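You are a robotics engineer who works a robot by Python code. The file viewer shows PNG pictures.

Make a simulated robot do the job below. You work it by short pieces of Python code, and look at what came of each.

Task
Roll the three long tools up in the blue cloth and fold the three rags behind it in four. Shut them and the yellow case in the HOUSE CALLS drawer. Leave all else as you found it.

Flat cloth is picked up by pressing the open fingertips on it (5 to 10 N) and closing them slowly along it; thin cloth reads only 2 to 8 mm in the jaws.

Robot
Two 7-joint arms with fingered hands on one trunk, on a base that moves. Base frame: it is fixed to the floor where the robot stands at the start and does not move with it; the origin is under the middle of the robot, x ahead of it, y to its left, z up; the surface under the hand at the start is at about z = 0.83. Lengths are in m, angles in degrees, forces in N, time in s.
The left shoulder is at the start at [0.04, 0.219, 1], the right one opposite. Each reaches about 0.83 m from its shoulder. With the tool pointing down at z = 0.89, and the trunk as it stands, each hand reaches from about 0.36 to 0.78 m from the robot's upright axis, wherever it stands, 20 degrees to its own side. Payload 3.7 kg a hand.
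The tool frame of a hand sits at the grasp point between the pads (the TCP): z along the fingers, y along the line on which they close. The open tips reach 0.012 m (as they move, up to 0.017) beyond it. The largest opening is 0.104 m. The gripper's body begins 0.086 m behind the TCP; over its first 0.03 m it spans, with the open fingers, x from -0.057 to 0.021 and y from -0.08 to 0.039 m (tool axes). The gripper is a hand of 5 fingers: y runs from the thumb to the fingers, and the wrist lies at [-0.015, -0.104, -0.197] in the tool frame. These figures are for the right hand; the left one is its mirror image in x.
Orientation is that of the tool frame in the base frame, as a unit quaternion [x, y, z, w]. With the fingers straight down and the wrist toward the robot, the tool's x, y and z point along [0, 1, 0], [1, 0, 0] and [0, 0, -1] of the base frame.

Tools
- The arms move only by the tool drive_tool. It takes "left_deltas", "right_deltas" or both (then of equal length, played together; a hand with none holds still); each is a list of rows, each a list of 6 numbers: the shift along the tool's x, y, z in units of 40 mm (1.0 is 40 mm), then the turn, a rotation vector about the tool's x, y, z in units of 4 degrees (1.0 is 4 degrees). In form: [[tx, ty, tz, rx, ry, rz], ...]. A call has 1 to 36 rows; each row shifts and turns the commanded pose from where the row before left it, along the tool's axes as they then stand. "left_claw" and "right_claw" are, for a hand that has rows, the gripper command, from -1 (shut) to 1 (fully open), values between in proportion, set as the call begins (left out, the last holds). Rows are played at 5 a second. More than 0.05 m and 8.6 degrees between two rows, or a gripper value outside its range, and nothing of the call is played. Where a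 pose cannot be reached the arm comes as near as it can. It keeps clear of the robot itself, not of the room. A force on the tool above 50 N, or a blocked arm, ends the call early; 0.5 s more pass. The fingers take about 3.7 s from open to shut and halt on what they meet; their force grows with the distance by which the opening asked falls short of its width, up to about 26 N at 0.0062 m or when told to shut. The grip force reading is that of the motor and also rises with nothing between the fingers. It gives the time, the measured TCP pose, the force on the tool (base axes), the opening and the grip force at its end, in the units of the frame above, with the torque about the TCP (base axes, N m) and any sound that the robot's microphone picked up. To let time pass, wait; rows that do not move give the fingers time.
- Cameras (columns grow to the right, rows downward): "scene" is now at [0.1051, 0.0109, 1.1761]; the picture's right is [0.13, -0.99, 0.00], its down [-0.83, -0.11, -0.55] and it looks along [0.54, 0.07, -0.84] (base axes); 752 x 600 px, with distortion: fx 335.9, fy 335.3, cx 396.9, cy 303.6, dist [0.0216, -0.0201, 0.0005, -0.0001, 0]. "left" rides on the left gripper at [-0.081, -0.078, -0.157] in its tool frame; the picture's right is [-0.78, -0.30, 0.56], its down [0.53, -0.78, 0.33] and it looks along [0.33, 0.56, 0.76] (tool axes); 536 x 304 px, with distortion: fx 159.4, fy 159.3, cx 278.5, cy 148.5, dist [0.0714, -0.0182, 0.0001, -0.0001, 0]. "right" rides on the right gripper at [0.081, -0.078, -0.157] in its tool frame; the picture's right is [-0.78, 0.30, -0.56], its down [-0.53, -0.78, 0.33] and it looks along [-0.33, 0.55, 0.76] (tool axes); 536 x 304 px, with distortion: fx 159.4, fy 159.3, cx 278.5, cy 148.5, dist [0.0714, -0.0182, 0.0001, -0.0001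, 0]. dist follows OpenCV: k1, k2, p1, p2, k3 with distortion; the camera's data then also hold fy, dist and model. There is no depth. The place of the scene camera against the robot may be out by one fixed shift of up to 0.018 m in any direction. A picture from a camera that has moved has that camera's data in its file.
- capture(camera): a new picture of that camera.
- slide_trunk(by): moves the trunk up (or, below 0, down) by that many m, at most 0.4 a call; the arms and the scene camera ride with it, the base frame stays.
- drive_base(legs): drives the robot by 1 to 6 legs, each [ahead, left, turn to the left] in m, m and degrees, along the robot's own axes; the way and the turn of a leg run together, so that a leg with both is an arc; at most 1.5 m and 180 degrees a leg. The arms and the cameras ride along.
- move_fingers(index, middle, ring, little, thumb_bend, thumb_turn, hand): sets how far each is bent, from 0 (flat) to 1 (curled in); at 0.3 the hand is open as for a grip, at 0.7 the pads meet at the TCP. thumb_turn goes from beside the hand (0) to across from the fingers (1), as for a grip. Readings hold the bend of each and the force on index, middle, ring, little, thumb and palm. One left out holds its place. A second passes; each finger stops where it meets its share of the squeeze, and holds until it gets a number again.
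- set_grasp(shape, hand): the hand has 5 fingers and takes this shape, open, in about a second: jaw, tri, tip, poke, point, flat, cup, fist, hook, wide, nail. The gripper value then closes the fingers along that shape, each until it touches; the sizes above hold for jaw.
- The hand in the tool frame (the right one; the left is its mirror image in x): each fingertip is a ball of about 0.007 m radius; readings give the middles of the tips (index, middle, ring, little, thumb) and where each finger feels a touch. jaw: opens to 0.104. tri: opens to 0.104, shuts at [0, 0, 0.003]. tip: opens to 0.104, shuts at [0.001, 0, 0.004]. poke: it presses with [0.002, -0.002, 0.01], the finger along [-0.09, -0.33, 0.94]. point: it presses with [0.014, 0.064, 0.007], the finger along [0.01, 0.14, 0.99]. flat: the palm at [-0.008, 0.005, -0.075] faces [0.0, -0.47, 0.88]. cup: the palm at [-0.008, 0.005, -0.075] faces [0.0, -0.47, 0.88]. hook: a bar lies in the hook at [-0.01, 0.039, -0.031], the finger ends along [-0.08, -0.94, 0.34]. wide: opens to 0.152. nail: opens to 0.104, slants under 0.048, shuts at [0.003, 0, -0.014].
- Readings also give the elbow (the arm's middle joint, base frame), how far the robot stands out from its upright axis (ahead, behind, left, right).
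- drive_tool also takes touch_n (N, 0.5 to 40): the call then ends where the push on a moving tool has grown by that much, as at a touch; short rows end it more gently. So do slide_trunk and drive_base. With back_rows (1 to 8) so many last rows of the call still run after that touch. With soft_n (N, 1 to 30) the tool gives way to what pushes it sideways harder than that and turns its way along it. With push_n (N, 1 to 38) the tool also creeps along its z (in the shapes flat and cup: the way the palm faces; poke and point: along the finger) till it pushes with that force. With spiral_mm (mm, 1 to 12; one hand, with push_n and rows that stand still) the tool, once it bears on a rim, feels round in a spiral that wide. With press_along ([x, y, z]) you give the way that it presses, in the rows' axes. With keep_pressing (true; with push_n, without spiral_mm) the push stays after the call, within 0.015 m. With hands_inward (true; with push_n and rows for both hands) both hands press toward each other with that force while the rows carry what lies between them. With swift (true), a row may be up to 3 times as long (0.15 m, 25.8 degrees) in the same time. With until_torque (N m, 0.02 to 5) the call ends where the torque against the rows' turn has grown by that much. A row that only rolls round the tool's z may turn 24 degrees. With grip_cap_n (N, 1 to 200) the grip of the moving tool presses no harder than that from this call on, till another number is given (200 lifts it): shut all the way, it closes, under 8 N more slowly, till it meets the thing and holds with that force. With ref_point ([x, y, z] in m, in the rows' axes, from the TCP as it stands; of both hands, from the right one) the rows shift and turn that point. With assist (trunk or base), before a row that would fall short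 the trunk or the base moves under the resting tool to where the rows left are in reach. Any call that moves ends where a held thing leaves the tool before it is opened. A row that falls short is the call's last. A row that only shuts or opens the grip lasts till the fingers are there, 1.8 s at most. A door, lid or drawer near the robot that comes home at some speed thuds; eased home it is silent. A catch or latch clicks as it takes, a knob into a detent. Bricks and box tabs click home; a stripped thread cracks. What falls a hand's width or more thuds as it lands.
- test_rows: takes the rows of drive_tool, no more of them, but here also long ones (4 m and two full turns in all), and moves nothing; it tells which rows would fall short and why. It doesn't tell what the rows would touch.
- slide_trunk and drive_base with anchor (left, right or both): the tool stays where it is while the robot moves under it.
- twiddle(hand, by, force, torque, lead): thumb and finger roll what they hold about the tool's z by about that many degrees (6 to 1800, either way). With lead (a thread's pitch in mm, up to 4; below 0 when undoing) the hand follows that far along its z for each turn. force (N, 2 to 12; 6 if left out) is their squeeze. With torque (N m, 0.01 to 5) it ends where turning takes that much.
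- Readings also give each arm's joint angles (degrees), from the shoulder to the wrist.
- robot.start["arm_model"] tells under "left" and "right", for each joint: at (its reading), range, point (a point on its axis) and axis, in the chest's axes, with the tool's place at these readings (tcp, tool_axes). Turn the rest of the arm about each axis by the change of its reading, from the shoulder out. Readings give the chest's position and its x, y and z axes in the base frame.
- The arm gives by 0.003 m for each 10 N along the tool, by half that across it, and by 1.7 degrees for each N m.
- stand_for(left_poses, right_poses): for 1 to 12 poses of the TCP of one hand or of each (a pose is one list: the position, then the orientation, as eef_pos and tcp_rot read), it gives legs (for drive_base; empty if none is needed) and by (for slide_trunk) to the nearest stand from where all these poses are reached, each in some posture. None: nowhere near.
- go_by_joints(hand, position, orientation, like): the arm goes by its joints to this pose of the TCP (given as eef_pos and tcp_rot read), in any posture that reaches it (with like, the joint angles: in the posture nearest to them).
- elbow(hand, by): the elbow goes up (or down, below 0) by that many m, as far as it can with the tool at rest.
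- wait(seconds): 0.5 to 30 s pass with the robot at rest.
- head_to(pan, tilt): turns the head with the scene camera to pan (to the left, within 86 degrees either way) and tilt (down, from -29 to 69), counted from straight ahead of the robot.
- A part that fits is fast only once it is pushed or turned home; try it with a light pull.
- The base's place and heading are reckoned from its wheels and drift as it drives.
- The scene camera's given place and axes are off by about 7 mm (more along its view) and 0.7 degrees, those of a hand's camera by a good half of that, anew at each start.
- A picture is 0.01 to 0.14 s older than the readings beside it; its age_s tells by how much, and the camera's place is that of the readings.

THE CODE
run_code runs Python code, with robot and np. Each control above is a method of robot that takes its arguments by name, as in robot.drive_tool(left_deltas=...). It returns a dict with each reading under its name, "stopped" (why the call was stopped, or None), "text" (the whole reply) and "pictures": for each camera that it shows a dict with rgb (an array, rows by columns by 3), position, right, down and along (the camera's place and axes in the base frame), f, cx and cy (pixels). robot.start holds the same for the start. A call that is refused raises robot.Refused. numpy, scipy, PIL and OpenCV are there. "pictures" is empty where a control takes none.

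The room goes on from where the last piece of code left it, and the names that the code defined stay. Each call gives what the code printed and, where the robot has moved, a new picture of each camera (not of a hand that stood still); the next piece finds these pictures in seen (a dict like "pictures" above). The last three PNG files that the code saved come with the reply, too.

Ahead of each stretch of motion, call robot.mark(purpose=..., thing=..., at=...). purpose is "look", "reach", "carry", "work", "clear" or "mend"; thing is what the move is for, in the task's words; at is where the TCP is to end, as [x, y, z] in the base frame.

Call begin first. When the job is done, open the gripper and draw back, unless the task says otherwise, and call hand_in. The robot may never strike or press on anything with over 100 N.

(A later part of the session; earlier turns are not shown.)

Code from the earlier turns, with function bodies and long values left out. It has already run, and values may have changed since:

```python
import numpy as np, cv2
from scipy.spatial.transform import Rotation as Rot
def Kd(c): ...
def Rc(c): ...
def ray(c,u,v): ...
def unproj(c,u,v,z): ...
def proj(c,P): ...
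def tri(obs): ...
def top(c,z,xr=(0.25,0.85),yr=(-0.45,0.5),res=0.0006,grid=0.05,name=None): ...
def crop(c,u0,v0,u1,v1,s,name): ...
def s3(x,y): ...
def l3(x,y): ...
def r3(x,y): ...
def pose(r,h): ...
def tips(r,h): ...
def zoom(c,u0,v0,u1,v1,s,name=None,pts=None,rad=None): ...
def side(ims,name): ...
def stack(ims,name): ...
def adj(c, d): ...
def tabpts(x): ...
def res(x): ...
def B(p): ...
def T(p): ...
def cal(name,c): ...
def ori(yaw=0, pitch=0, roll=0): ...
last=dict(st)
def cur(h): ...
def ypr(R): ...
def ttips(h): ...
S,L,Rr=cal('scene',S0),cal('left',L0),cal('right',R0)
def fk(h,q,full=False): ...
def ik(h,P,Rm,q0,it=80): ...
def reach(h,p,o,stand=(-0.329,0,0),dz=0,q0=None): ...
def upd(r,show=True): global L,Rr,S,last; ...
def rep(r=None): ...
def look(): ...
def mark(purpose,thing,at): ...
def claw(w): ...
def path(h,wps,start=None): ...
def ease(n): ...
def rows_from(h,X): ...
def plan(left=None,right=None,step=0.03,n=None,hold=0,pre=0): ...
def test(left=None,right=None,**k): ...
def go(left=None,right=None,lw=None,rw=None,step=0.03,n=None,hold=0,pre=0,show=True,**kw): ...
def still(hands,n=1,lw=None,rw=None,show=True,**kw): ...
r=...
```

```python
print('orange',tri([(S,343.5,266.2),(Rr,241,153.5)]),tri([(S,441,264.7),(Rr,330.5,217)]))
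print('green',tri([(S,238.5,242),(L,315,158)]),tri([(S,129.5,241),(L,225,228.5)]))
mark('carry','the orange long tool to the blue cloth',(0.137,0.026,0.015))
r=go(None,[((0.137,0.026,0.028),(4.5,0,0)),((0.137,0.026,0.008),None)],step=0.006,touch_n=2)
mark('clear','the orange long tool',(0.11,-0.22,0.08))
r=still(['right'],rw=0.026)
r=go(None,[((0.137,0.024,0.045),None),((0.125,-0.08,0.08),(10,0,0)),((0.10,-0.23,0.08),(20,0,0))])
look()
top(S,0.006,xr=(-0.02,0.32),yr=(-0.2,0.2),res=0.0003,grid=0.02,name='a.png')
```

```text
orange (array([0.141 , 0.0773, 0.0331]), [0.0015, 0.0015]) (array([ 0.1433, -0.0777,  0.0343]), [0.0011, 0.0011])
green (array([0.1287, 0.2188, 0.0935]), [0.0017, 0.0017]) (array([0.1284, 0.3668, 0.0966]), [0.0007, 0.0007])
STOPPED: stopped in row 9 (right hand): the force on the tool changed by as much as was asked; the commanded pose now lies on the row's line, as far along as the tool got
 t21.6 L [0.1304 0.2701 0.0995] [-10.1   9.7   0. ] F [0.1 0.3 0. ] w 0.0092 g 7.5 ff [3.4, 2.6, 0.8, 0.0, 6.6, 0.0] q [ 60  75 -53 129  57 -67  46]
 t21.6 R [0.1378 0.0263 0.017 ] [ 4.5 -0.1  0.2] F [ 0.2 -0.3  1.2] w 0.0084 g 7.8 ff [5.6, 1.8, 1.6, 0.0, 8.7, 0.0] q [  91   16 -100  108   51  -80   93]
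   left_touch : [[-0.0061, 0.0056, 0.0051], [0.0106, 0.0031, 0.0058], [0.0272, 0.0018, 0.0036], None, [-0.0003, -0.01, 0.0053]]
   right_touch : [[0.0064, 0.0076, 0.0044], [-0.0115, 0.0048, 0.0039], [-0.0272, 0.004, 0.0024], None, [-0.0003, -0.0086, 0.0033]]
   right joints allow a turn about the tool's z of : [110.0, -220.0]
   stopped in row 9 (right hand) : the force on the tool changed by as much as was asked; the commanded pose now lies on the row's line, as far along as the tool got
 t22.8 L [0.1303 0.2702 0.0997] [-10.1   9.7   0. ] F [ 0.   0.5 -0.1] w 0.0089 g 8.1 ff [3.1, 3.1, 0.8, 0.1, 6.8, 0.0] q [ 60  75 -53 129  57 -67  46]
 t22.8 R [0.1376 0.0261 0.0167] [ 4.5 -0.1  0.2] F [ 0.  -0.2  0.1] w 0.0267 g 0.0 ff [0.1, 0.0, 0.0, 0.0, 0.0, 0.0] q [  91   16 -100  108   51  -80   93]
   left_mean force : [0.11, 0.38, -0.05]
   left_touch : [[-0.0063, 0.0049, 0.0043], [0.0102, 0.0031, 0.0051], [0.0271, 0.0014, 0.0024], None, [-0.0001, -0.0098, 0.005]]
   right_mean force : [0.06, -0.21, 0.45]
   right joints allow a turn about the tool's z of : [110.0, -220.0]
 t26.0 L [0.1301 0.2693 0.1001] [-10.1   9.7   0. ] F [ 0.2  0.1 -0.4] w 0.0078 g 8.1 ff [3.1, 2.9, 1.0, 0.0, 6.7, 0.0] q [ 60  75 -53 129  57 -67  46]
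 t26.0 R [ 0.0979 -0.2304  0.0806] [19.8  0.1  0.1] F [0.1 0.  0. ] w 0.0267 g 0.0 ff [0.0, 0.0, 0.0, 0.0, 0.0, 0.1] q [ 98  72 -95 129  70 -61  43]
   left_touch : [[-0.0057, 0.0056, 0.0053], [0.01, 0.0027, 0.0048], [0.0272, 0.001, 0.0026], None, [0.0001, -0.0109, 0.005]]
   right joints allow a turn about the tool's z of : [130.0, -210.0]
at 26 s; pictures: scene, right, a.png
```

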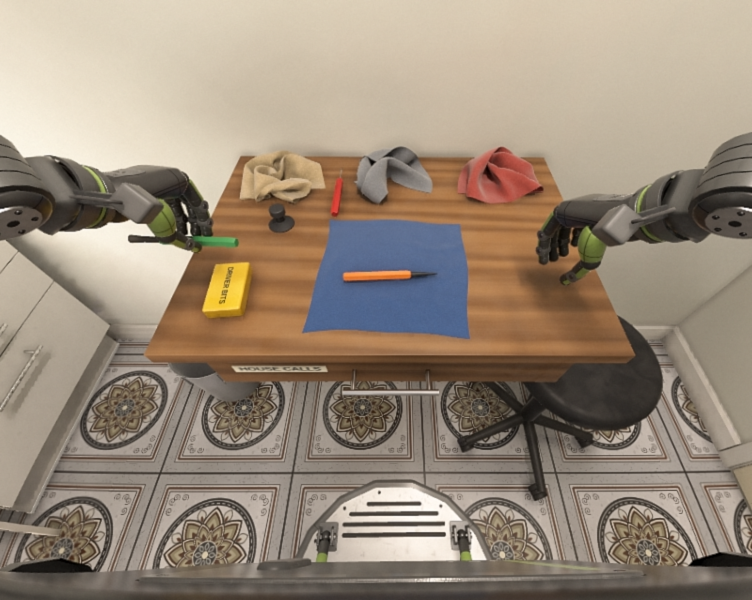

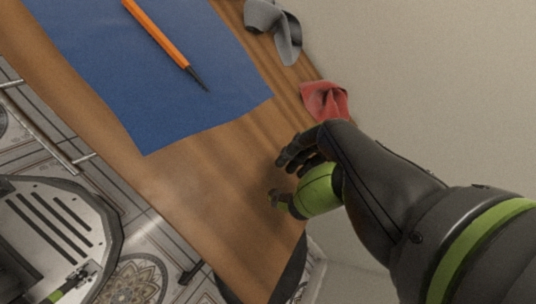

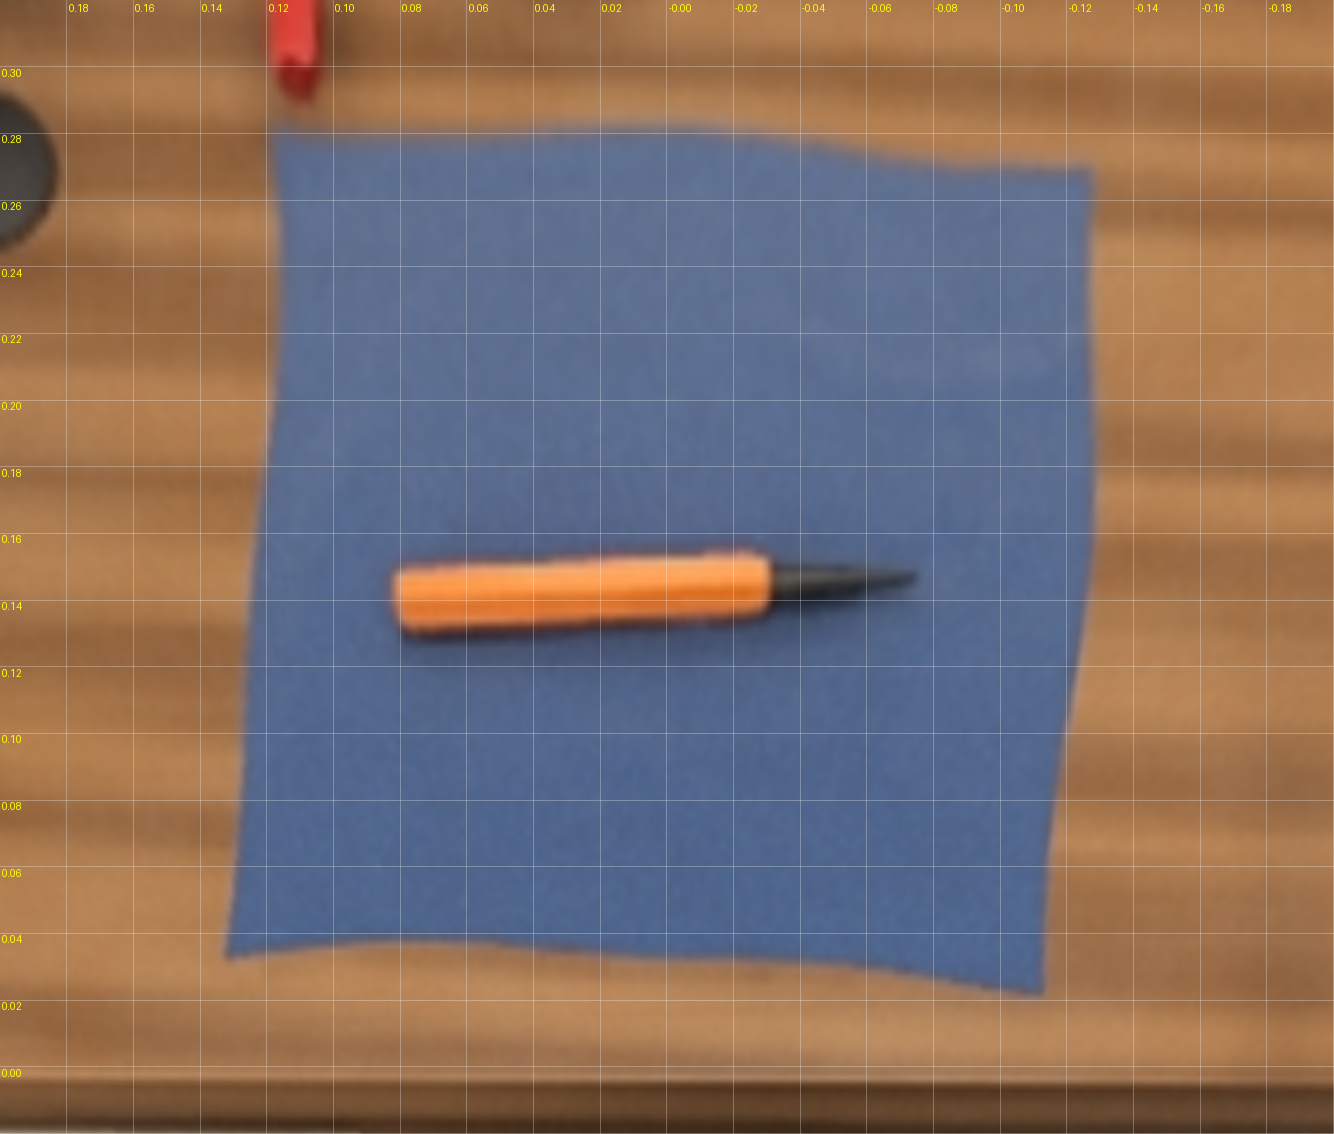

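```python
S_d=S
w=[((0.125,0.12,0.08),(-10,18,0)),((0.122,0.0,0.055),(-9,24,0)),((0.122,-0.02,0.035),(-9,25,0))]
test(w,None)
mark('carry','the green long tool to the blue cloth',(0.122,-0.02,0.025))
r=go(w,None)
look()
zoom(S,290,190,500,350,7,'a.png')
side([zoom(L,180,100,360,260,5),zoom(Rr,60,0,240,160,5)],'b.png')
```

```text
every row is in reach
left fingertips at the last pose, as now bent (base frame): [[0.467, 0.0, 0.865], [0.471, 0.017, 0.864], [0.473, 0.034, 0.867], [0.472, 0.049, 0.878], [0.447, 0.013, 0.855]]
 t29.9 L [ 0.1225 -0.0199  0.0346] [-9.2 25.1  0.1] F [ 0.1  0.2 -0.4] w 0.0078 g 7.5 ff [4.0, 2.7, 0.7, 0.1, 7.0, 0.0] q [ 57  20 -79 125   0 -96  75]
 t29.9 R [ 0.098  -0.2309  0.0802] [19.7 -0.1  0.2] F [ 0.1  0.  -0.1] w 0.0267 g 0.0 ff [0.0, 0.1, 0.0, 0.0, 0.0, 0.0] q [ 98  72 -95 129  69 -62  43]
   left_touch : [[-0.0055, 0.0055, 0.0044], [0.0105, 0.003, 0.0051], [0.0258, 0.0011, 0.0047], None, [0.001, -0.0093, 0.0046]]
   left joints allow a turn about the tool's z of : [270.0, -40.0]
at 30 s; pictures: scene, left, a.png, b.png
```

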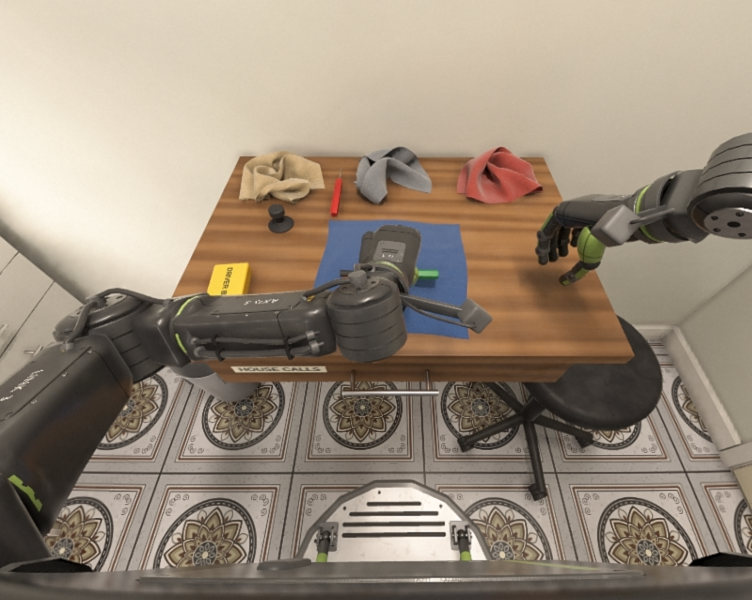

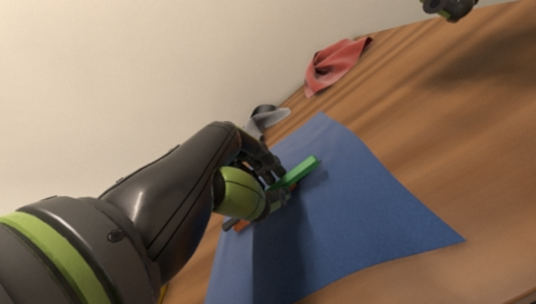

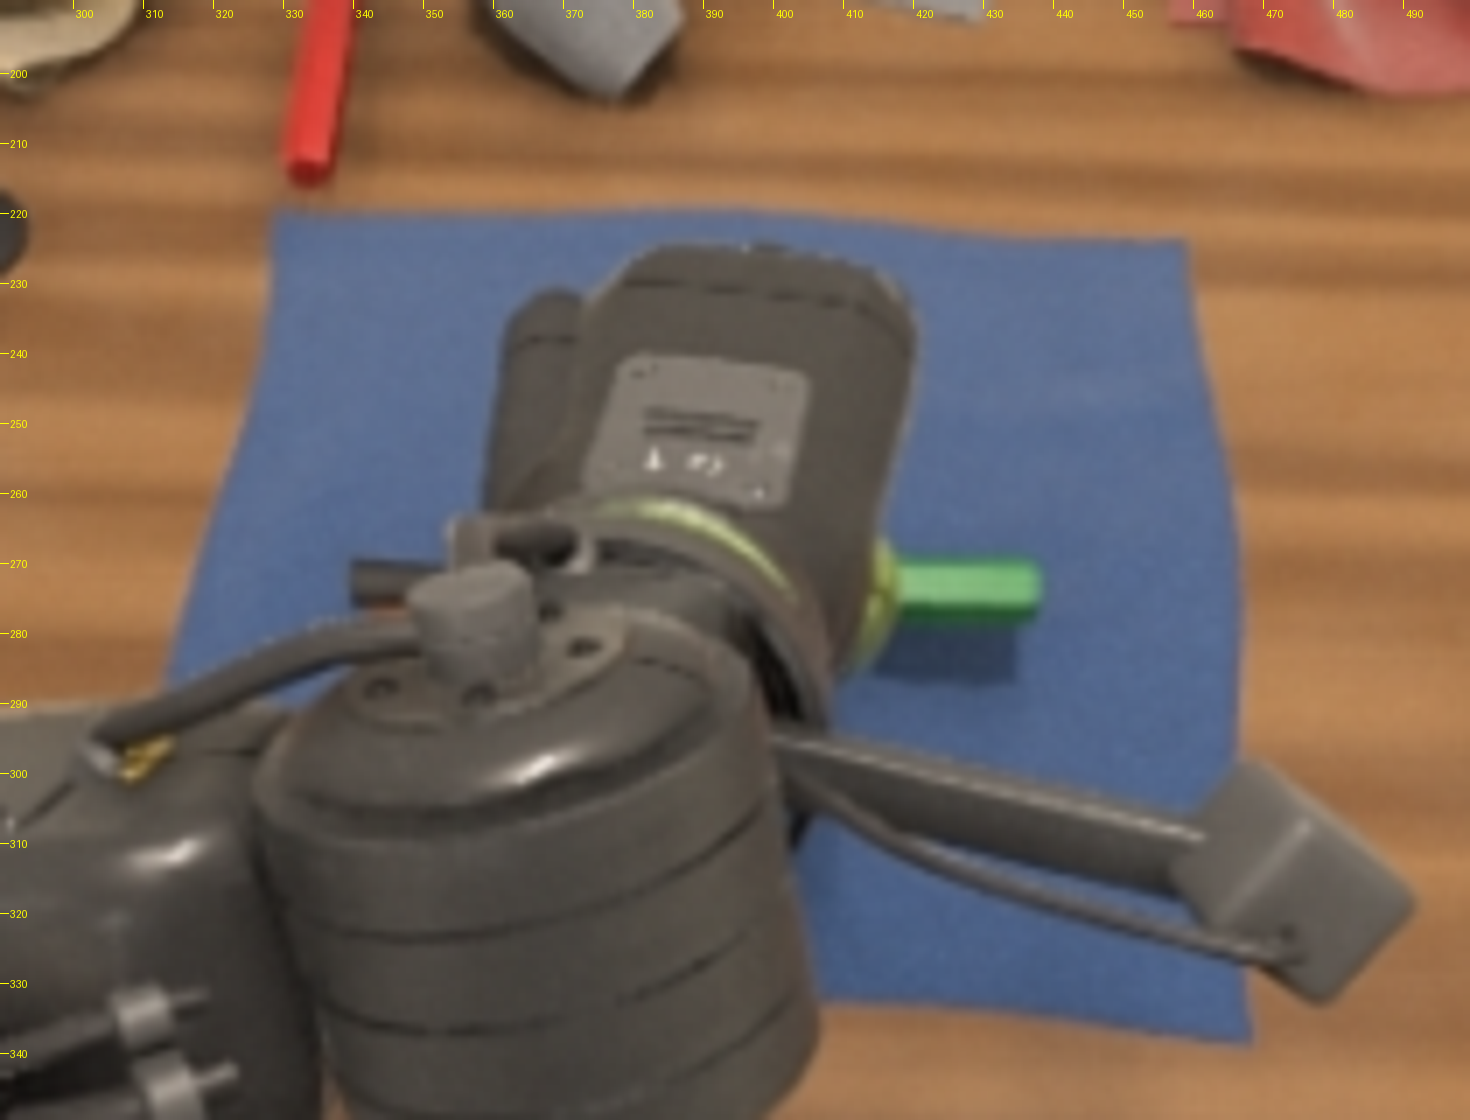

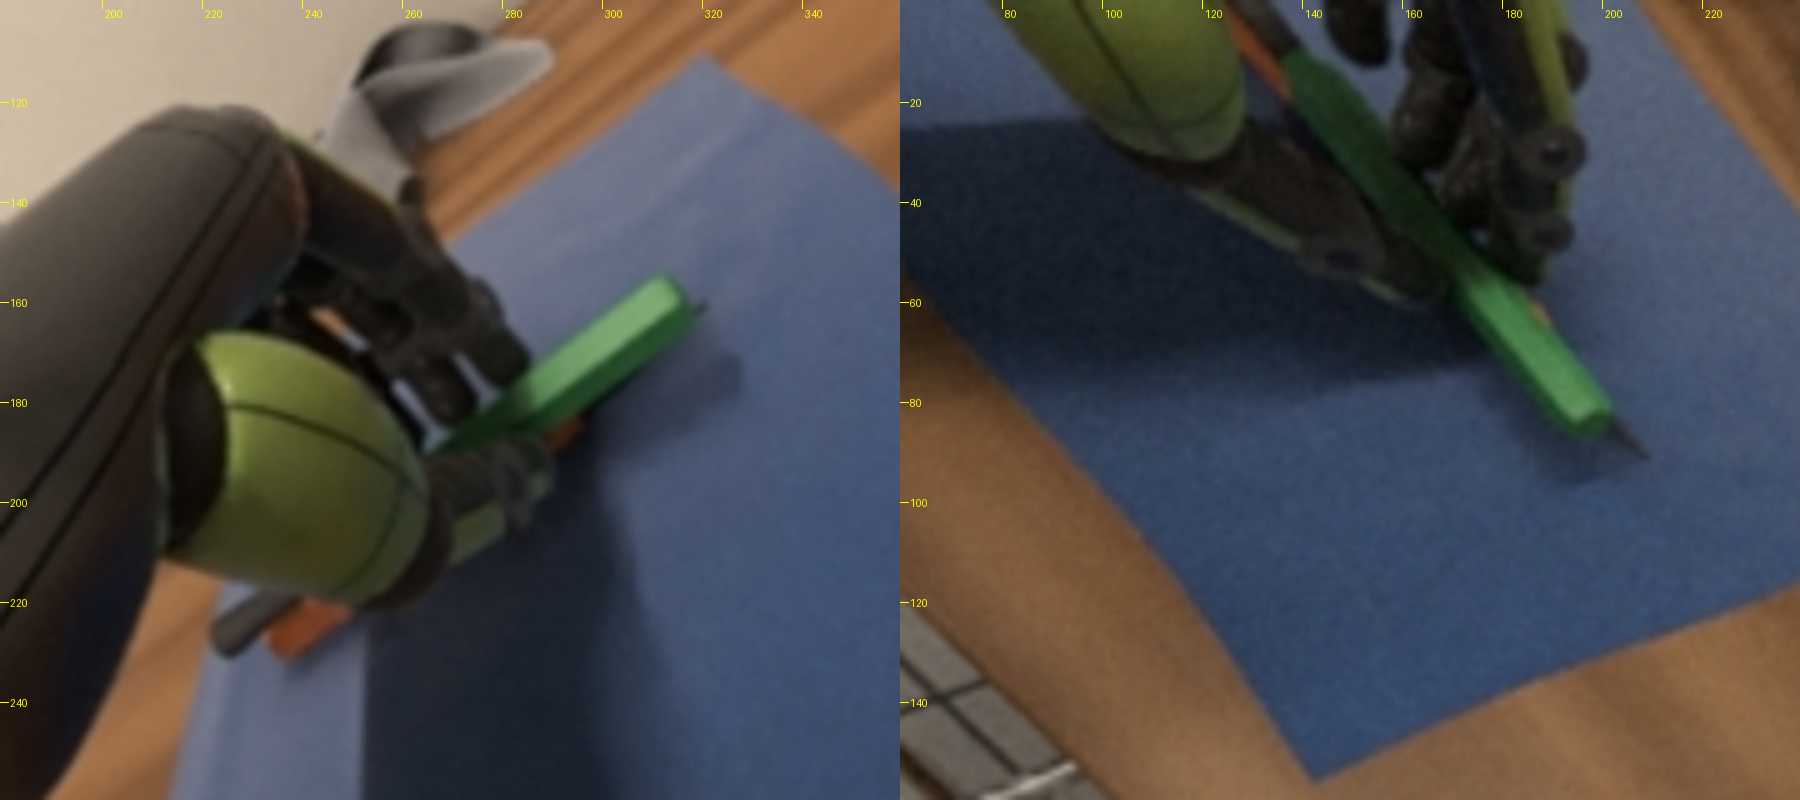

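```python
print('green end',tri([(S,437.5,274),(L,315,158),(Rr,198,83.5)]))
print('green tip',tri([(S,340,272.5),(L,224.5,228.5)]))
print('orange tip',tri([(S_d,437,274),(L,321.5,160),(Rr,209.5,91.5)]))
print('orange end',tri([(S_d,343.5,277),(L,235,228.5)]))
print('cloth NR',tri([(S,468.5,339),(Rr,142.5,156),(L,465,240)]))
```

```text
green end (array([ 0.1261, -0.0711,  0.03  ]), [0.0023, 0.0033, 0.0041])
green tip (array([0.1299, 0.0824, 0.0236]), [0.0033, 0.0033])
orange tip (array([ 0.1498, -0.0739,  0.0023]), [0.0024, 0.0033, 0.0048])
orange end (array([0.1346, 0.0802, 0.0073]), [0.0022, 0.0022])
cloth NR (array([ 0.0239, -0.1124,  0.0006]), [0.0018, 0.004, 0.0043])
at 30 s; pictures: none, as the robot has not moved
```

```python
r=go([((0.1195,-0.02,0.0235),(-7.5,25,0))],None,step=0.006)
mark('clear','the green long tool',(0.11,-0.015,0.06))
r=still(['left'],lw=0.022)
w=[((0.115,-0.018,0.055),(-9,24,0)),((0.22,0.07,0.10),(-50,10,5)),((0.335,0.113,0.075),(-88,0,8)),((0.342,0.113,0.045),(-90,0,8))]
test(w,None)
mark('reach','the red long tool',(0.342,0.113,0.045))
r=go(w,None,lw=0.03)
look()
top(S,0.008,xr=(-0.02,0.32),yr=(-0.2,0.2),res=0.0003,grid=0.02,name='a.png')
top(L,0.006,xr=(0.1,0.45),yr=(-0.1,0.25),res=0.0004,grid=0.02,name='b.png')
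```

```text
t30.7 L [ 0.1197 -0.0202  0.0233] [-7.3 24.9  0.2] F [ 0.5  0.2 -0.5] w 0.0078 g 7.6 ff [4.0, 2.8, 0.7, 0.1, 7.0, 0.1] q [ 56  19 -80 124  -2 -98  76]
 t30.7 R [ 0.0979 -0.2311  0.0802] [19.7 -0.1  0.2] F [ 0.1  0.  -0.1] w 0.0267 g 0.0 ff [0.1, 0.0, 0.0, 0.0, 0.0, 0.0] q [ 98  72 -95 129  69 -62  43]
   left_touch : [[-0.0057, 0.0051, 0.005], [0.0108, 0.0029, 0.0051], [0.0265, 0.0013, 0.0042], None, [0.0004, -0.0097, 0.0045]]
   left joints allow a turn about the tool's z of : [270.0, -40.0]
 t31.6 L [ 0.1197 -0.0201  0.0233] [-7.4 25.1  0.2] F [ 0.5  0.1 -0.2] w 0.0213 g 0.0 ff [0.0, 0.0, 0.0, 0.1, 0.0, 0.1] q [ 56  19 -80 124  -2 -98  76]
 t31.6 R [ 0.098  -0.2309  0.0802] [19.7 -0.1  0.2] F [ 0.2  0.1 -0.1] w 0.0267 g 0.1 ff [0.0, 0.0, 0.0, 0.0, 0.0, 0.1] q [ 98  72 -95 129  69 -62  43]
   left_mean force : [0.39, -0.01, -0.34]
   right_mean force : [0.14, 0.01, -0.08]
   left joints allow a turn about the tool's z of : [270.0, -40.0]
left hand would fall short: row 17 (row 17: the arm is stretched; short by 0.008 m and 0.0 degrees; no clear posture reaches the last pose from here; it does with the base 0.1 m ahead and 0.0 to the left; it does with the tool turned by [-2.0, -15.0, 0.0] degrees about the base axes; with assist the robot looks for a place from which the rows are in reach)
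left fingertips at the last pose, as now bent (base frame): [[0.688, 0.089, 0.869], [0.706, 0.086, 0.871], [0.72, 0.083, 0.877], [0.733, 0.08, 0.891], [0.7, 0.125, 0.87]]
 t35.6 L [0.3378 0.1136 0.0584] [-89.1   0.3   7.8] F [ 0.2  0.2 -0.1] w 0.0297 g 0.1 ff [0.0, 0.1, 0.0, 0.1, 0.1, 0.0] q [ 86   6 -59  14  96 -82 -87]
 t35.6 R [ 0.098  -0.2309  0.0803] [19.8  0.1  0.2] F [ 0.2 -0.2 -0.1] w 0.0267 g 0.0 ff [0.1, 0.0, 0.1, 0.0, 0.0, 0.0] q [ 98  72 -95 129  69 -62  43]
   left hand out of reach, approached as far as the arm can : row 17 (row 17: the arm is stretched; short by 0.008 m and 0.0 degrees)
   left joints allow a turn about the tool's z of : [0.0, 0.0]
at 36 s; pictures: scene, left, a.png, b.png
```

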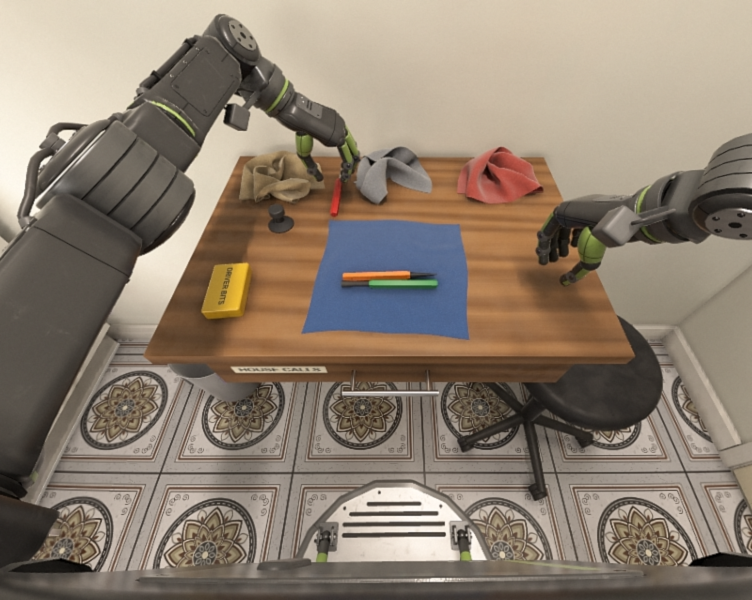

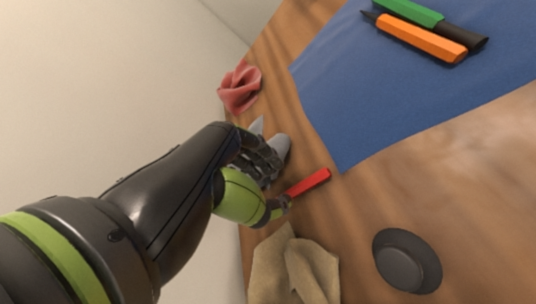

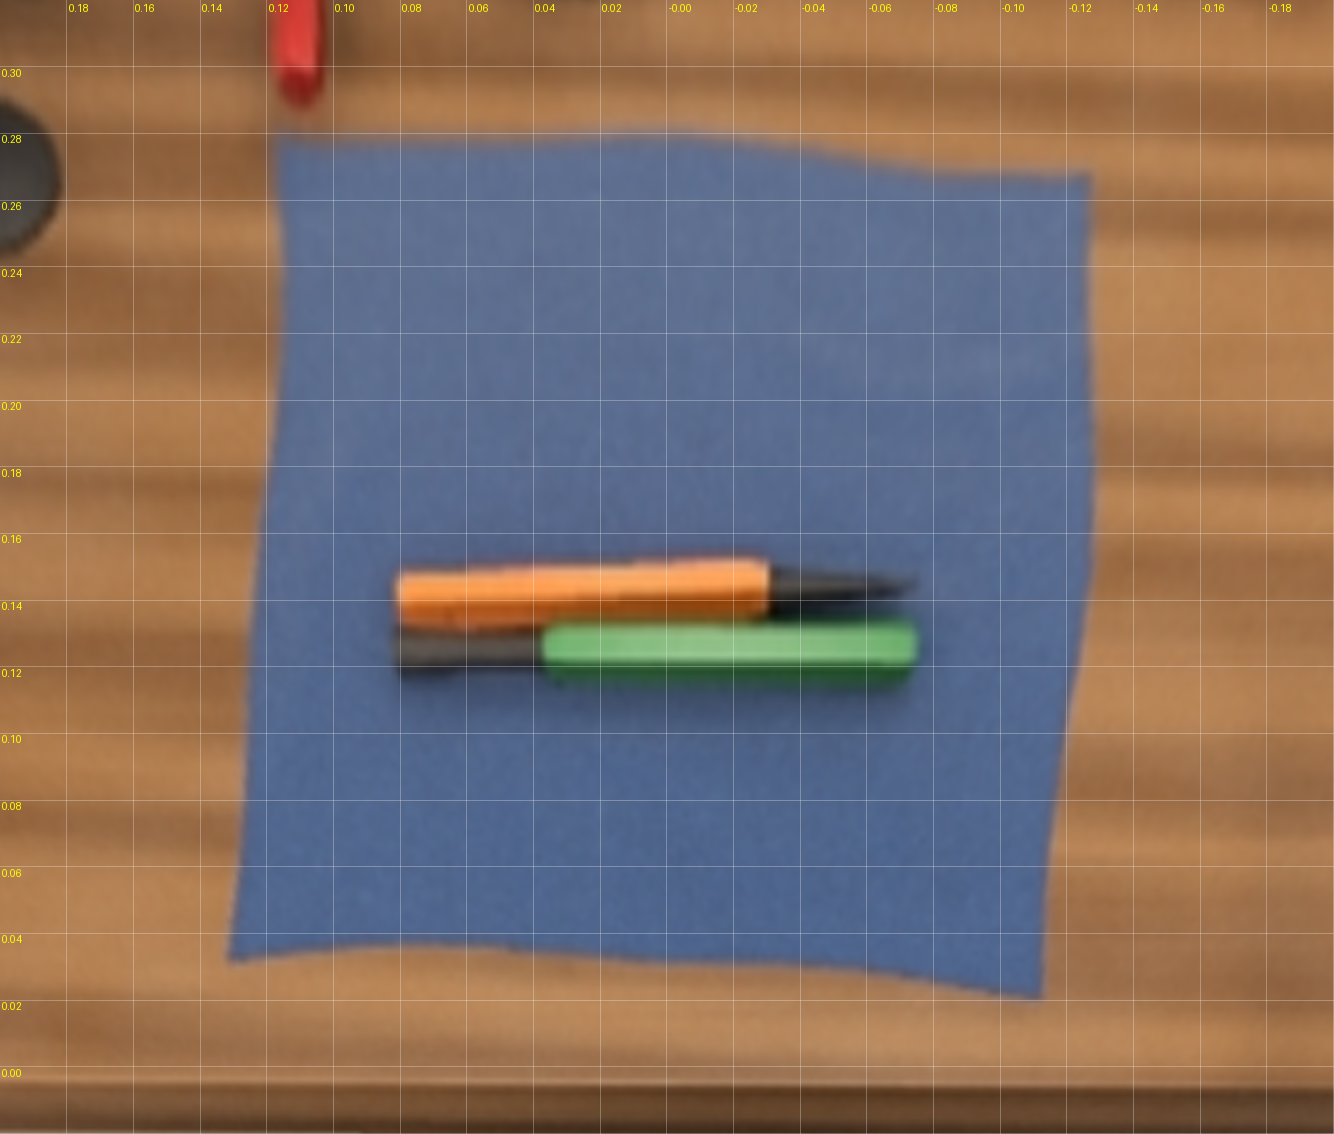

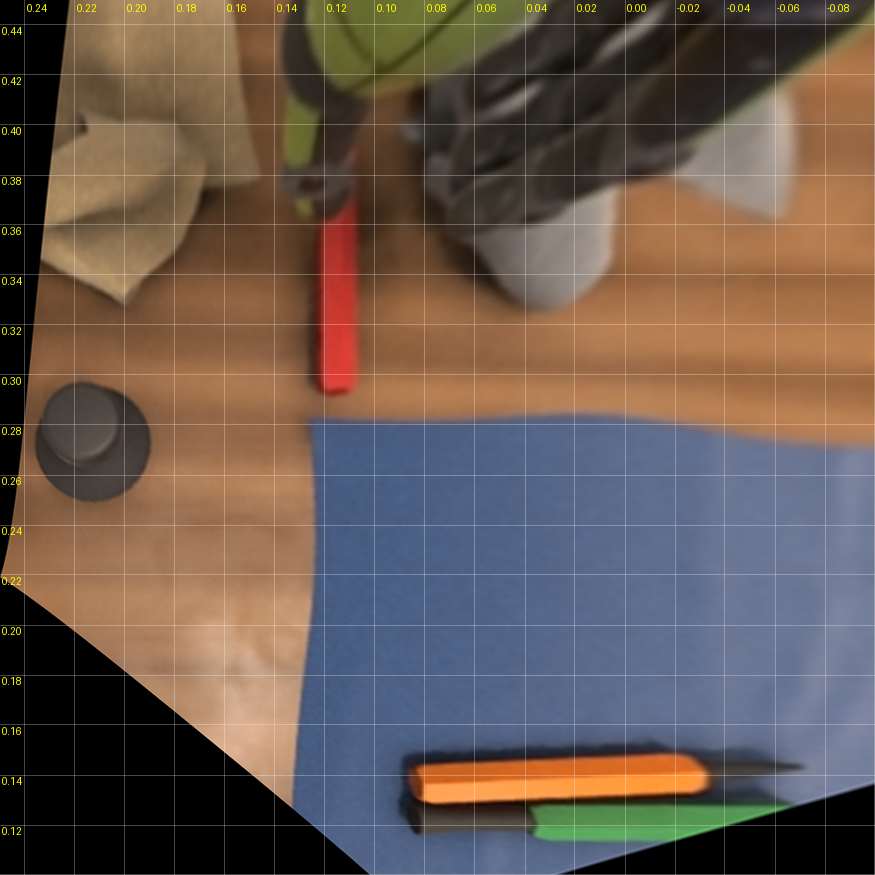

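```python
def ok(left=None,right=None,**k):
    t=robot.test_rows(**plan(left,right,**k))['text']
    if not t.startswith('every row is in reach'): print(t); return False
    return True
w=[((0.336,0.115,0.035),(-90,0,13)),((0.336,0.115,0.004),(-90,0,15))]
if ok(w):
    mark('reach','the red long tool',(0.336,0.115,0.01))
    r=go(w,None,step=0.007,touch_n=2)
    look()
    zoom(L,200,100,360,260,5,'a.png',pts=ttips('left'),rad=.007)
```

```text
STOPPED: stopped in row 11 (left hand): the force on the tool changed by as much as was asked; the commanded pose now lies on the row's line, as far along as the tool got
 t38.7 L [0.3358 0.1151 0.0089] [-89.9   0.1  14.8] F [0.2 0.1 0.5] w 0.0305 g 0.0 ff [0.7, 0.1, 0.0, 0.1, 0.0, 0.1] q [ 76  17 -62  39  96 -71 -82]
 t38.7 R [ 0.0981 -0.2309  0.0802] [19.7 -0.1  0.2] F [ 0.2 -0.2 -0.1] w 0.0267 g 0.1 ff [0.0, 0.0, 0.1, 0.0, 0.1, 0.0] q [ 98  72 -95 129  69 -62  43]
   left_touch : [[-0.01, 0.0234, 0.0119], None, None, None, None]
   left joints allow a turn about the tool's z of : [10.0, -180.0]
   stopped in row 11 (left hand) : the force on the tool changed by as much as was asked; the commanded pose now lies on the row's line, as far along as the tool got
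at 39 s; pictures: scene, left, a.png
```

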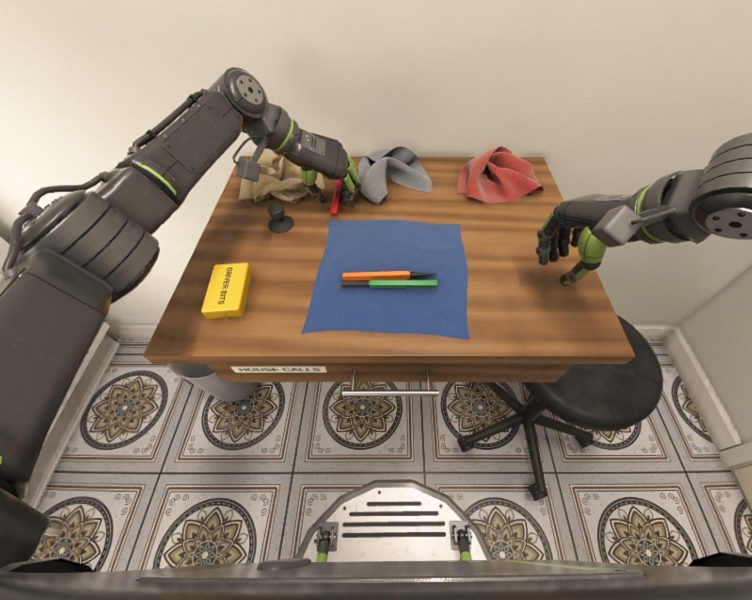

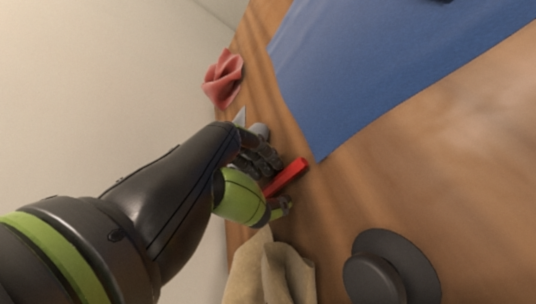

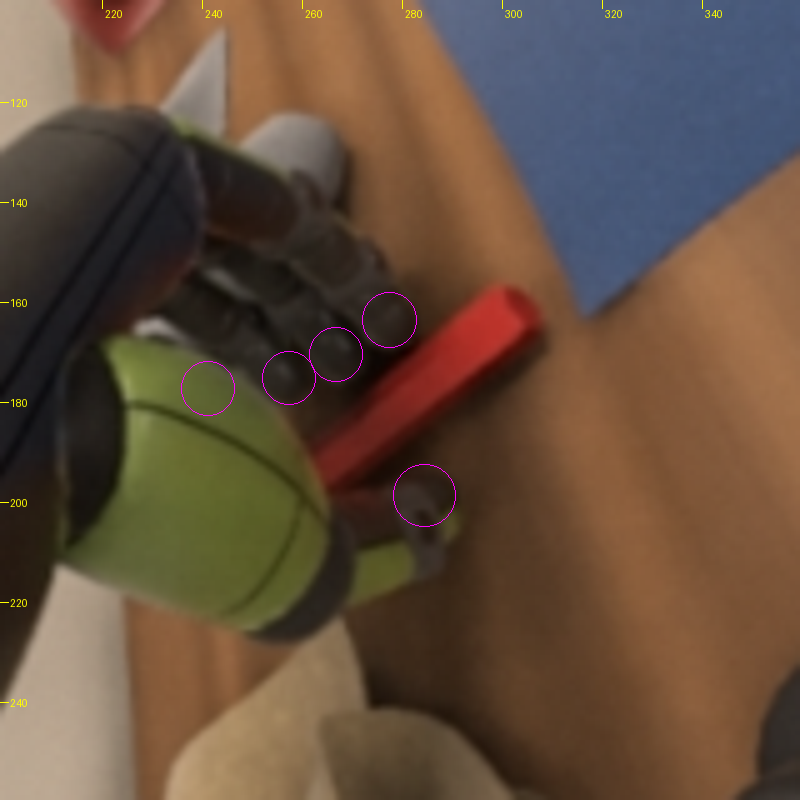

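```python
r=still(['left'],lw=0,grip_cap_n=8)
w=[((0.33,0.115,0.04),(-90,0,15)),((0.24,0.08,0.085),(-55,8,12)),((0.12,0.0,0.075),(-12,22,10)),((0.105,-0.03,0.05),(-9,25,10))]
if last['left_width']>0.004 and ok(w):
    mark('carry','the red long tool to the blue cloth',(0.105,-0.03,0.03))
    r=go(w,None)
    look()
    zoom(S,290,190,500,350,7,'a.png')
    side([zoom(L,180,100,360,260,5),zoom(Rr,60,0,240,160,5)],'b.png')
```

```text
t40.6 L [0.3358 0.1151 0.0099] [-90.    0.1  14.8] F [ 0.8 -0.1  3.2] w 0.0067 g 7.8 ff [8.2, 1.9, 0.0, 0.0, 7.2, 0.0] q [ 76  17 -62  39  96 -71 -82]
 t40.6 R [ 0.0979 -0.231   0.0803] [19.7  0.1  0.2] F [ 0.3 -0.1 -0.2] w 0.0267 g 0.2 ff [0.0, 0.0, 0.0, 0.0, 0.0, 0.0] q [ 98  72 -95 129  69 -62  43]
   left_mean force : [0.05, -0.12, 1.7]
   left_touch : [[-0.0074, 0.0078, 0.0077], [0.0114, 0.0046, 0.007], None, None, [-0.0001, -0.0084, 0.0052]]
   right_mean force : [0.26, -0.17, -0.14]
   left joints allow a turn about the tool's z of : [10.0, -180.0]
 t44.7 L [ 0.1032 -0.0302  0.0475] [-9.  25.1 10.1] F [ 0.1  0.4 -0.3] w 0.0065 g 8.3 ff [5.6, 0.9, 0.0, 0.0, 6.5, 0.0] q [  62   12  -83  124    1 -108   71]
 t44.7 R [ 0.098  -0.2309  0.0803] [19.7 -0.1  0.2] F [ 0.1 -0.1 -0.2] w 0.0267 g 0.1 ff [0.1, 0.0, 0.0, 0.1, 0.1, 0.1] q [ 98  72 -95 129  69 -62  43]
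   left_touch : [[-0.0064, 0.0062, 0.006], [0.0098, 0.0048, 0.0078], None, None, [-0.0009, -0.0082, 0.0049]]
   left joints allow a turn about the tool's z of : [270.0, -10.0]
at 45 s; pictures: scene, left, a.png, b.png
```

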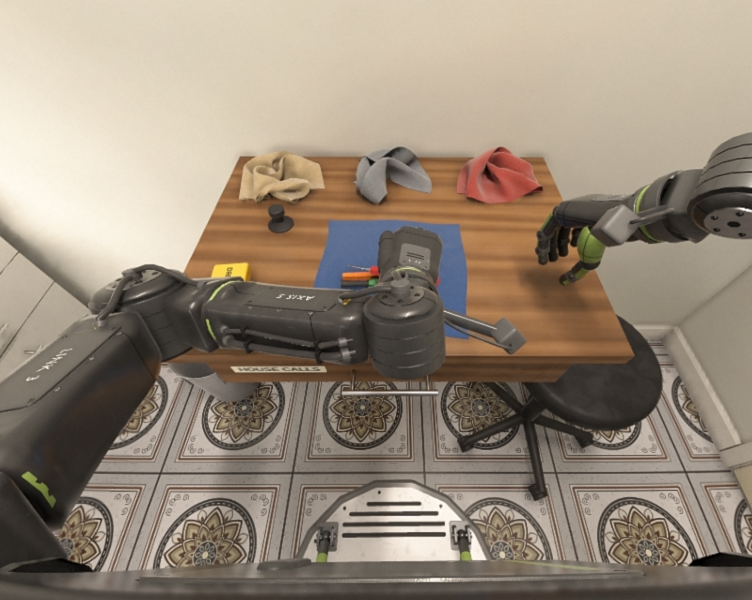

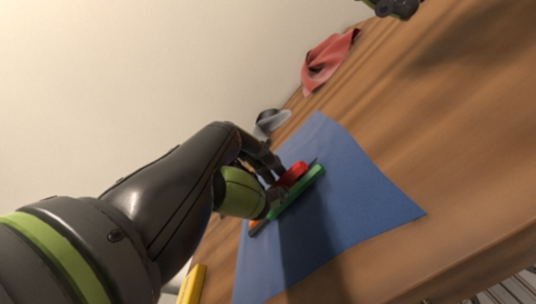

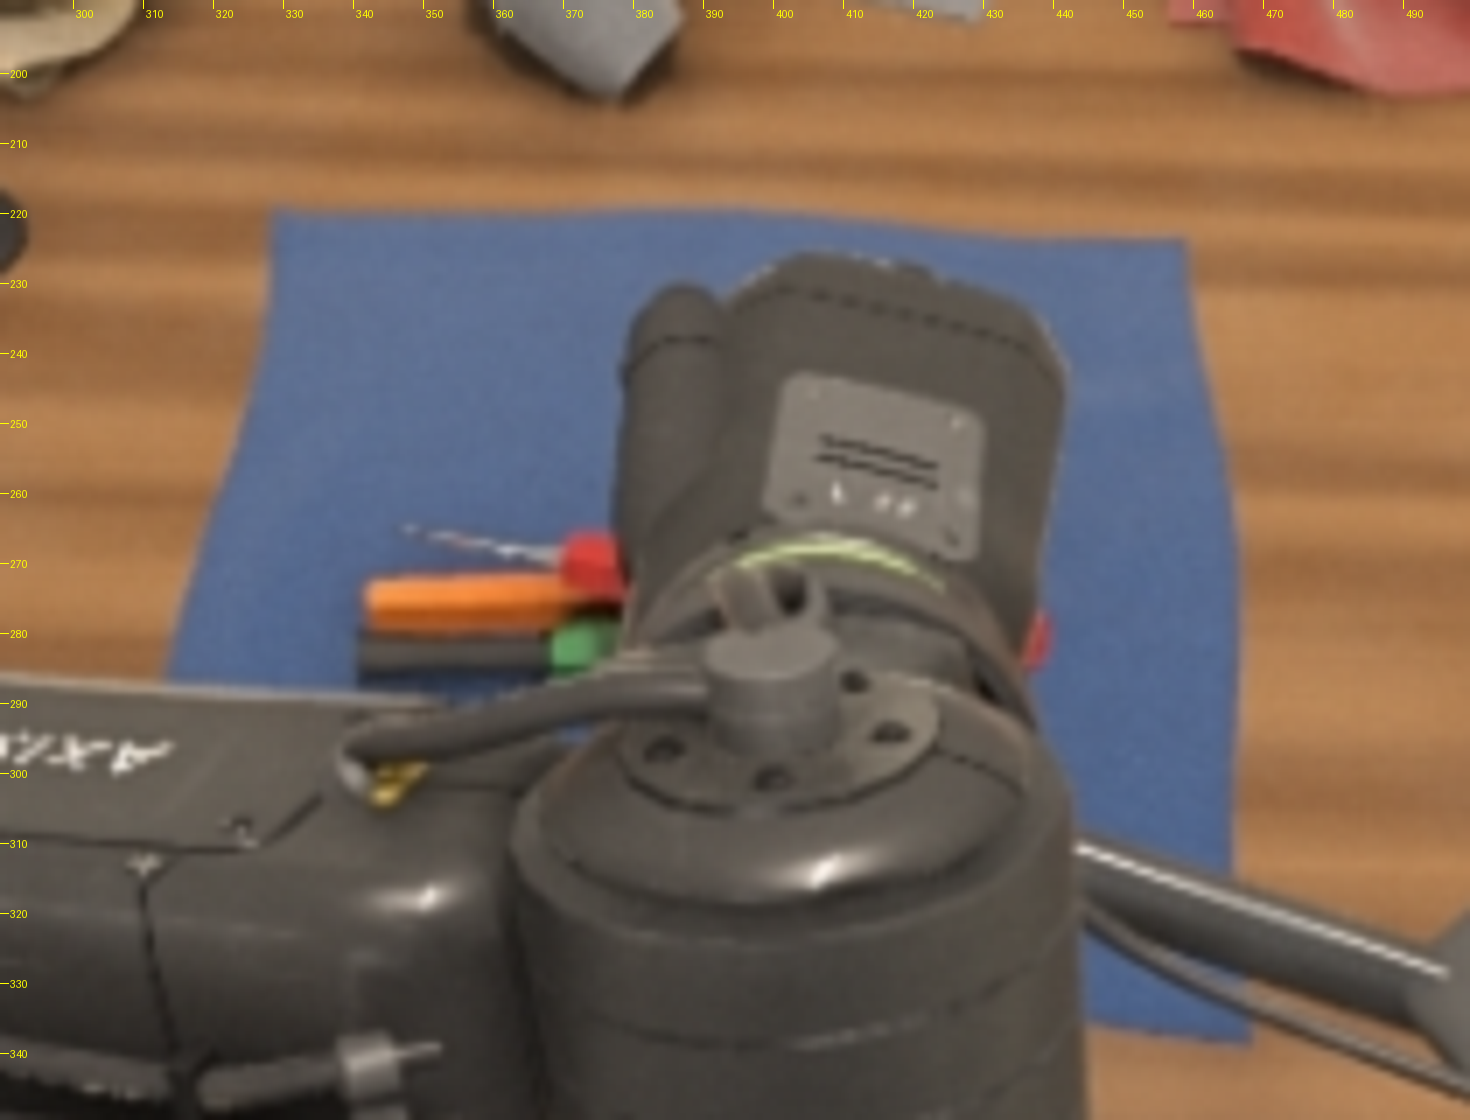

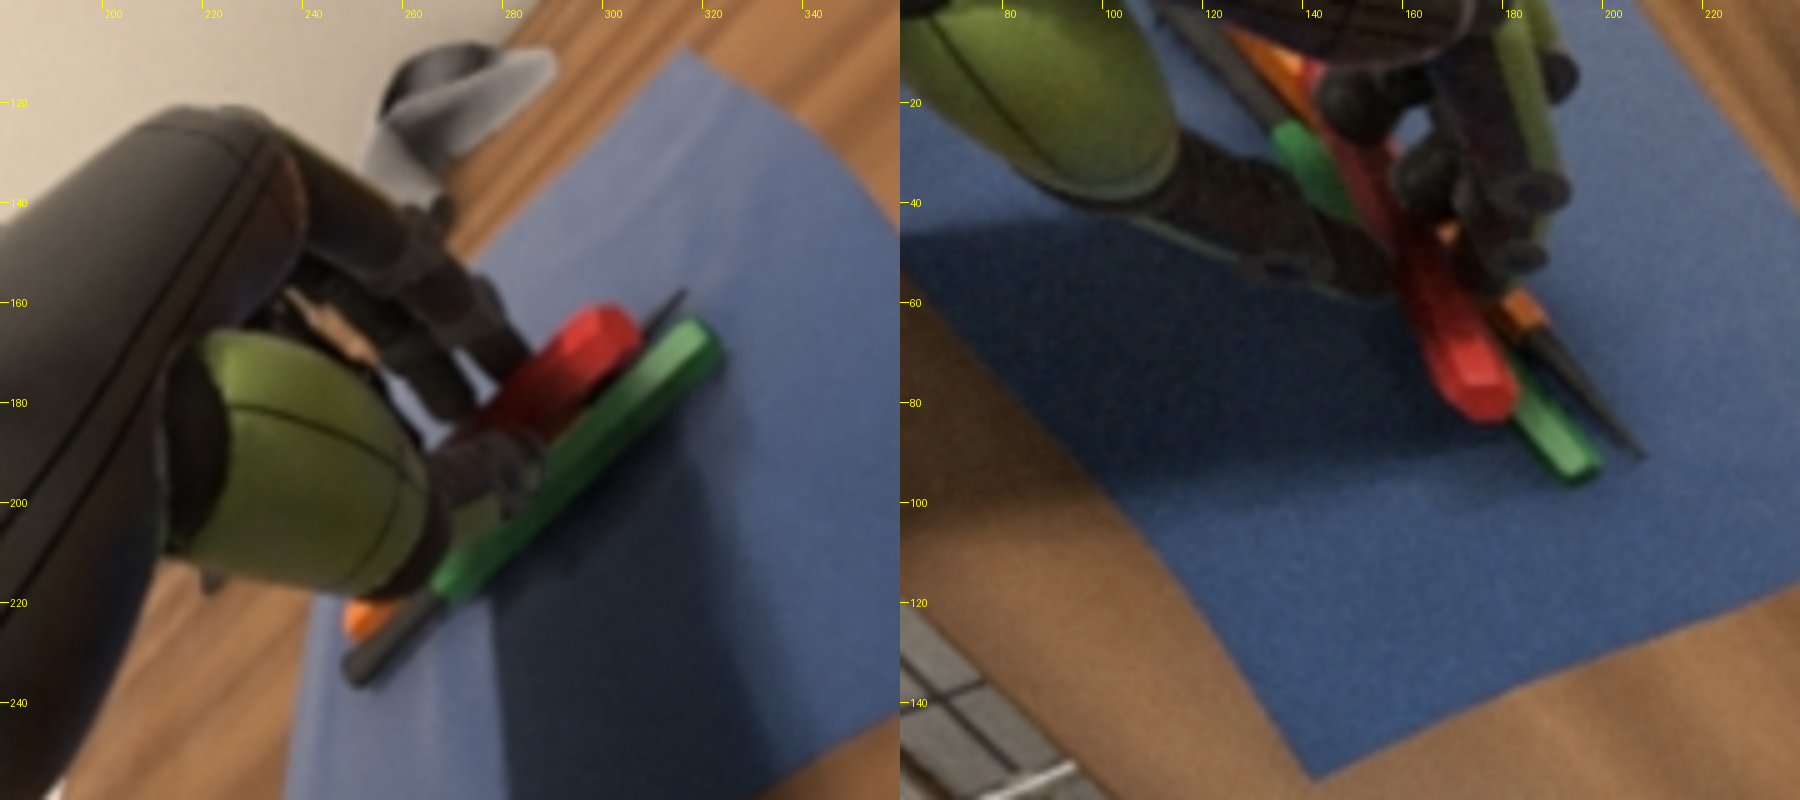

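```python
a,ea=tri([(S,438.5,281),(L,303,165.5),(Rr,176,78.5)]); print(a,ea)
b,eb=tri([(S,370,270),(Rr,139,11)]); print(b,eb)
for hh in (0.035,0.04,0.045,0.05): print(hh,unproj(S,370,270,hh),unproj(S,347,265,hh),proj(Rr,unproj(S,370,270,hh)),proj(L,unproj(S,347,265,hh)))
print('green',tri([(S_d,438,284),(L,320,167),(Rr,196.5,93)]),tri([(S,341,282),(L,251,234)]))
print(cur('left')[0])
```

```text
[ 0.0965 -0.0676  0.0473] [0.003, 0.0041, 0.0042]
[0.129  0.0331 0.0369] [0.0011, 0.0011]
0.035 [0.1292 0.033  0.035 ] [0.1397 0.0698 0.035 ] [[138.9023  13.2794]] [[239.6015 212.2037]]
0.04 [0.1249 0.0326 0.04  ] [0.1352 0.0689 0.04  ] [[134.794    9.6507]] [[236.9093 213.017 ]]
0.045 [0.1205 0.0321 0.045 ] [0.1308 0.068  0.045 ] [[130.4257   5.7944]] [[234.0739 213.8752]]
0.05 [0.1161 0.0317 0.05  ] [0.1263 0.0671 0.05  ] [[125.7771   1.693 ]] [[231.0835 214.7822]]
green (array([ 0.1256, -0.0715,  0.0065]), [0.0042, 0.0044, 0.0062]) (array([0.126 , 0.0828, 0.0043]), [0.0032, 0.0032])
[ 0.1032 -0.0302  0.0475]
at 45 s; pictures: none, as the robot has not moved
```

```python
P,R=cur('left')
d=np.array([np.sin(np.radians(17)),np.cos(np.radians(17)),-np.sin(np.radians(5.5))]); d/=np.linalg.norm(d)
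ax=np.cross(d,[0,1,0]); Ra=Rot.from_rotvec(ax/np.linalg.norm(ax)*np.arccos(d[1]))
cpt=np.array([0.108,-0.03,0.0435]); off=R.inv().apply(cpt-P)
for dp in (0,-5,-10,-15,-20):
    R2=Rot.from_euler('y',-dp,degrees=True)*Ra*R; Pt=np.array([0.1085,-0.03,0.0185])-R2.apply(off)
    print(dp,ypr(R2),Pt,ok([(Pt+[0,0,0.012],ypr(R2)),(Pt,None)]))
```

```text
0 [ 8.  25.  15.6] [ 0.1041 -0.0319  0.0224] True
-5 [ 6.5 19.9 16.2] [ 0.1044 -0.0319  0.0228] True
-10 [ 5.1 14.7 16.7] [ 0.1048 -0.0319  0.0231] True
-15 [ 3.6  9.5 17.1] [ 0.1052 -0.0319  0.0234] True
-20 [ 2.   4.2 17.4] [ 0.1057 -0.0319  0.0237] True
at 45 s; pictures: scene
```

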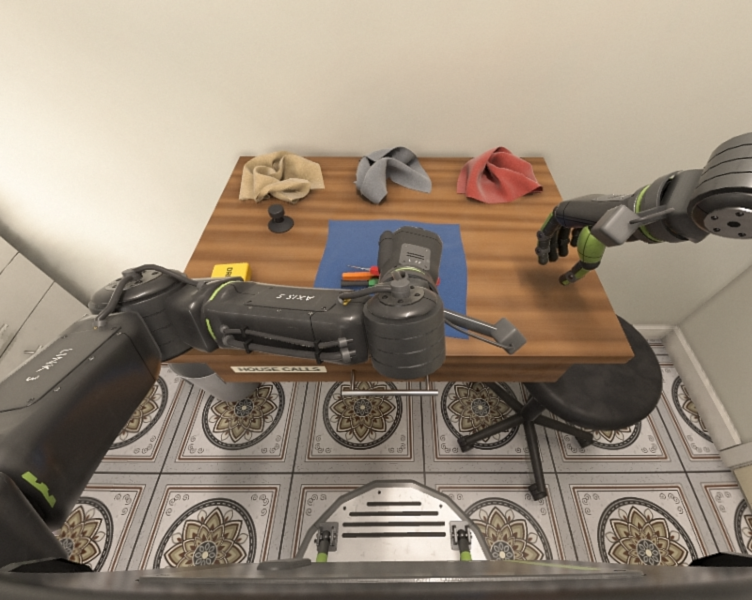

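```python
r=go([((0.104,-0.032,0.036),(6.5,20,16.2)),((0.104,-0.032,0.0235),None)],None,step=0.02)
look()
zoom(S,290,190,500,350,7,'a.png')
side([zoom(L,180,100,360,260,5),zoom(Rr,60,0,240,160,5)],'b.png')
```

```text
t46.8 L [ 0.1043 -0.0311  0.0241] [ 6.5 20.  16.2] F [ 0.1 -0.1 -0.2] w 0.0065 g 7.7 ff [5.9, 0.7, 0.0, 0.0, 6.1, 0.0] q [  90   -1 -107  110   38 -112  107]
 t46.8 R [ 0.098  -0.231   0.0802] [19.7  0.1  0.2] F [ 0.2 -0.2 -0.1] w 0.0267 g 0.0 ff [0.0, 0.0, 0.0, 0.0, 0.0, 0.0] q [ 98  72 -95 129  69 -62  43]
   left_touch : [[-0.0048, 0.0061, 0.0056], [0.0096, 0.0052, 0.0064], None, None, [-0.0006, -0.0078, 0.0046]]
   left joints allow a turn about the tool's z of : [230.0, -70.0]
at 47 s; pictures: scene, left, a.png, b.png
```

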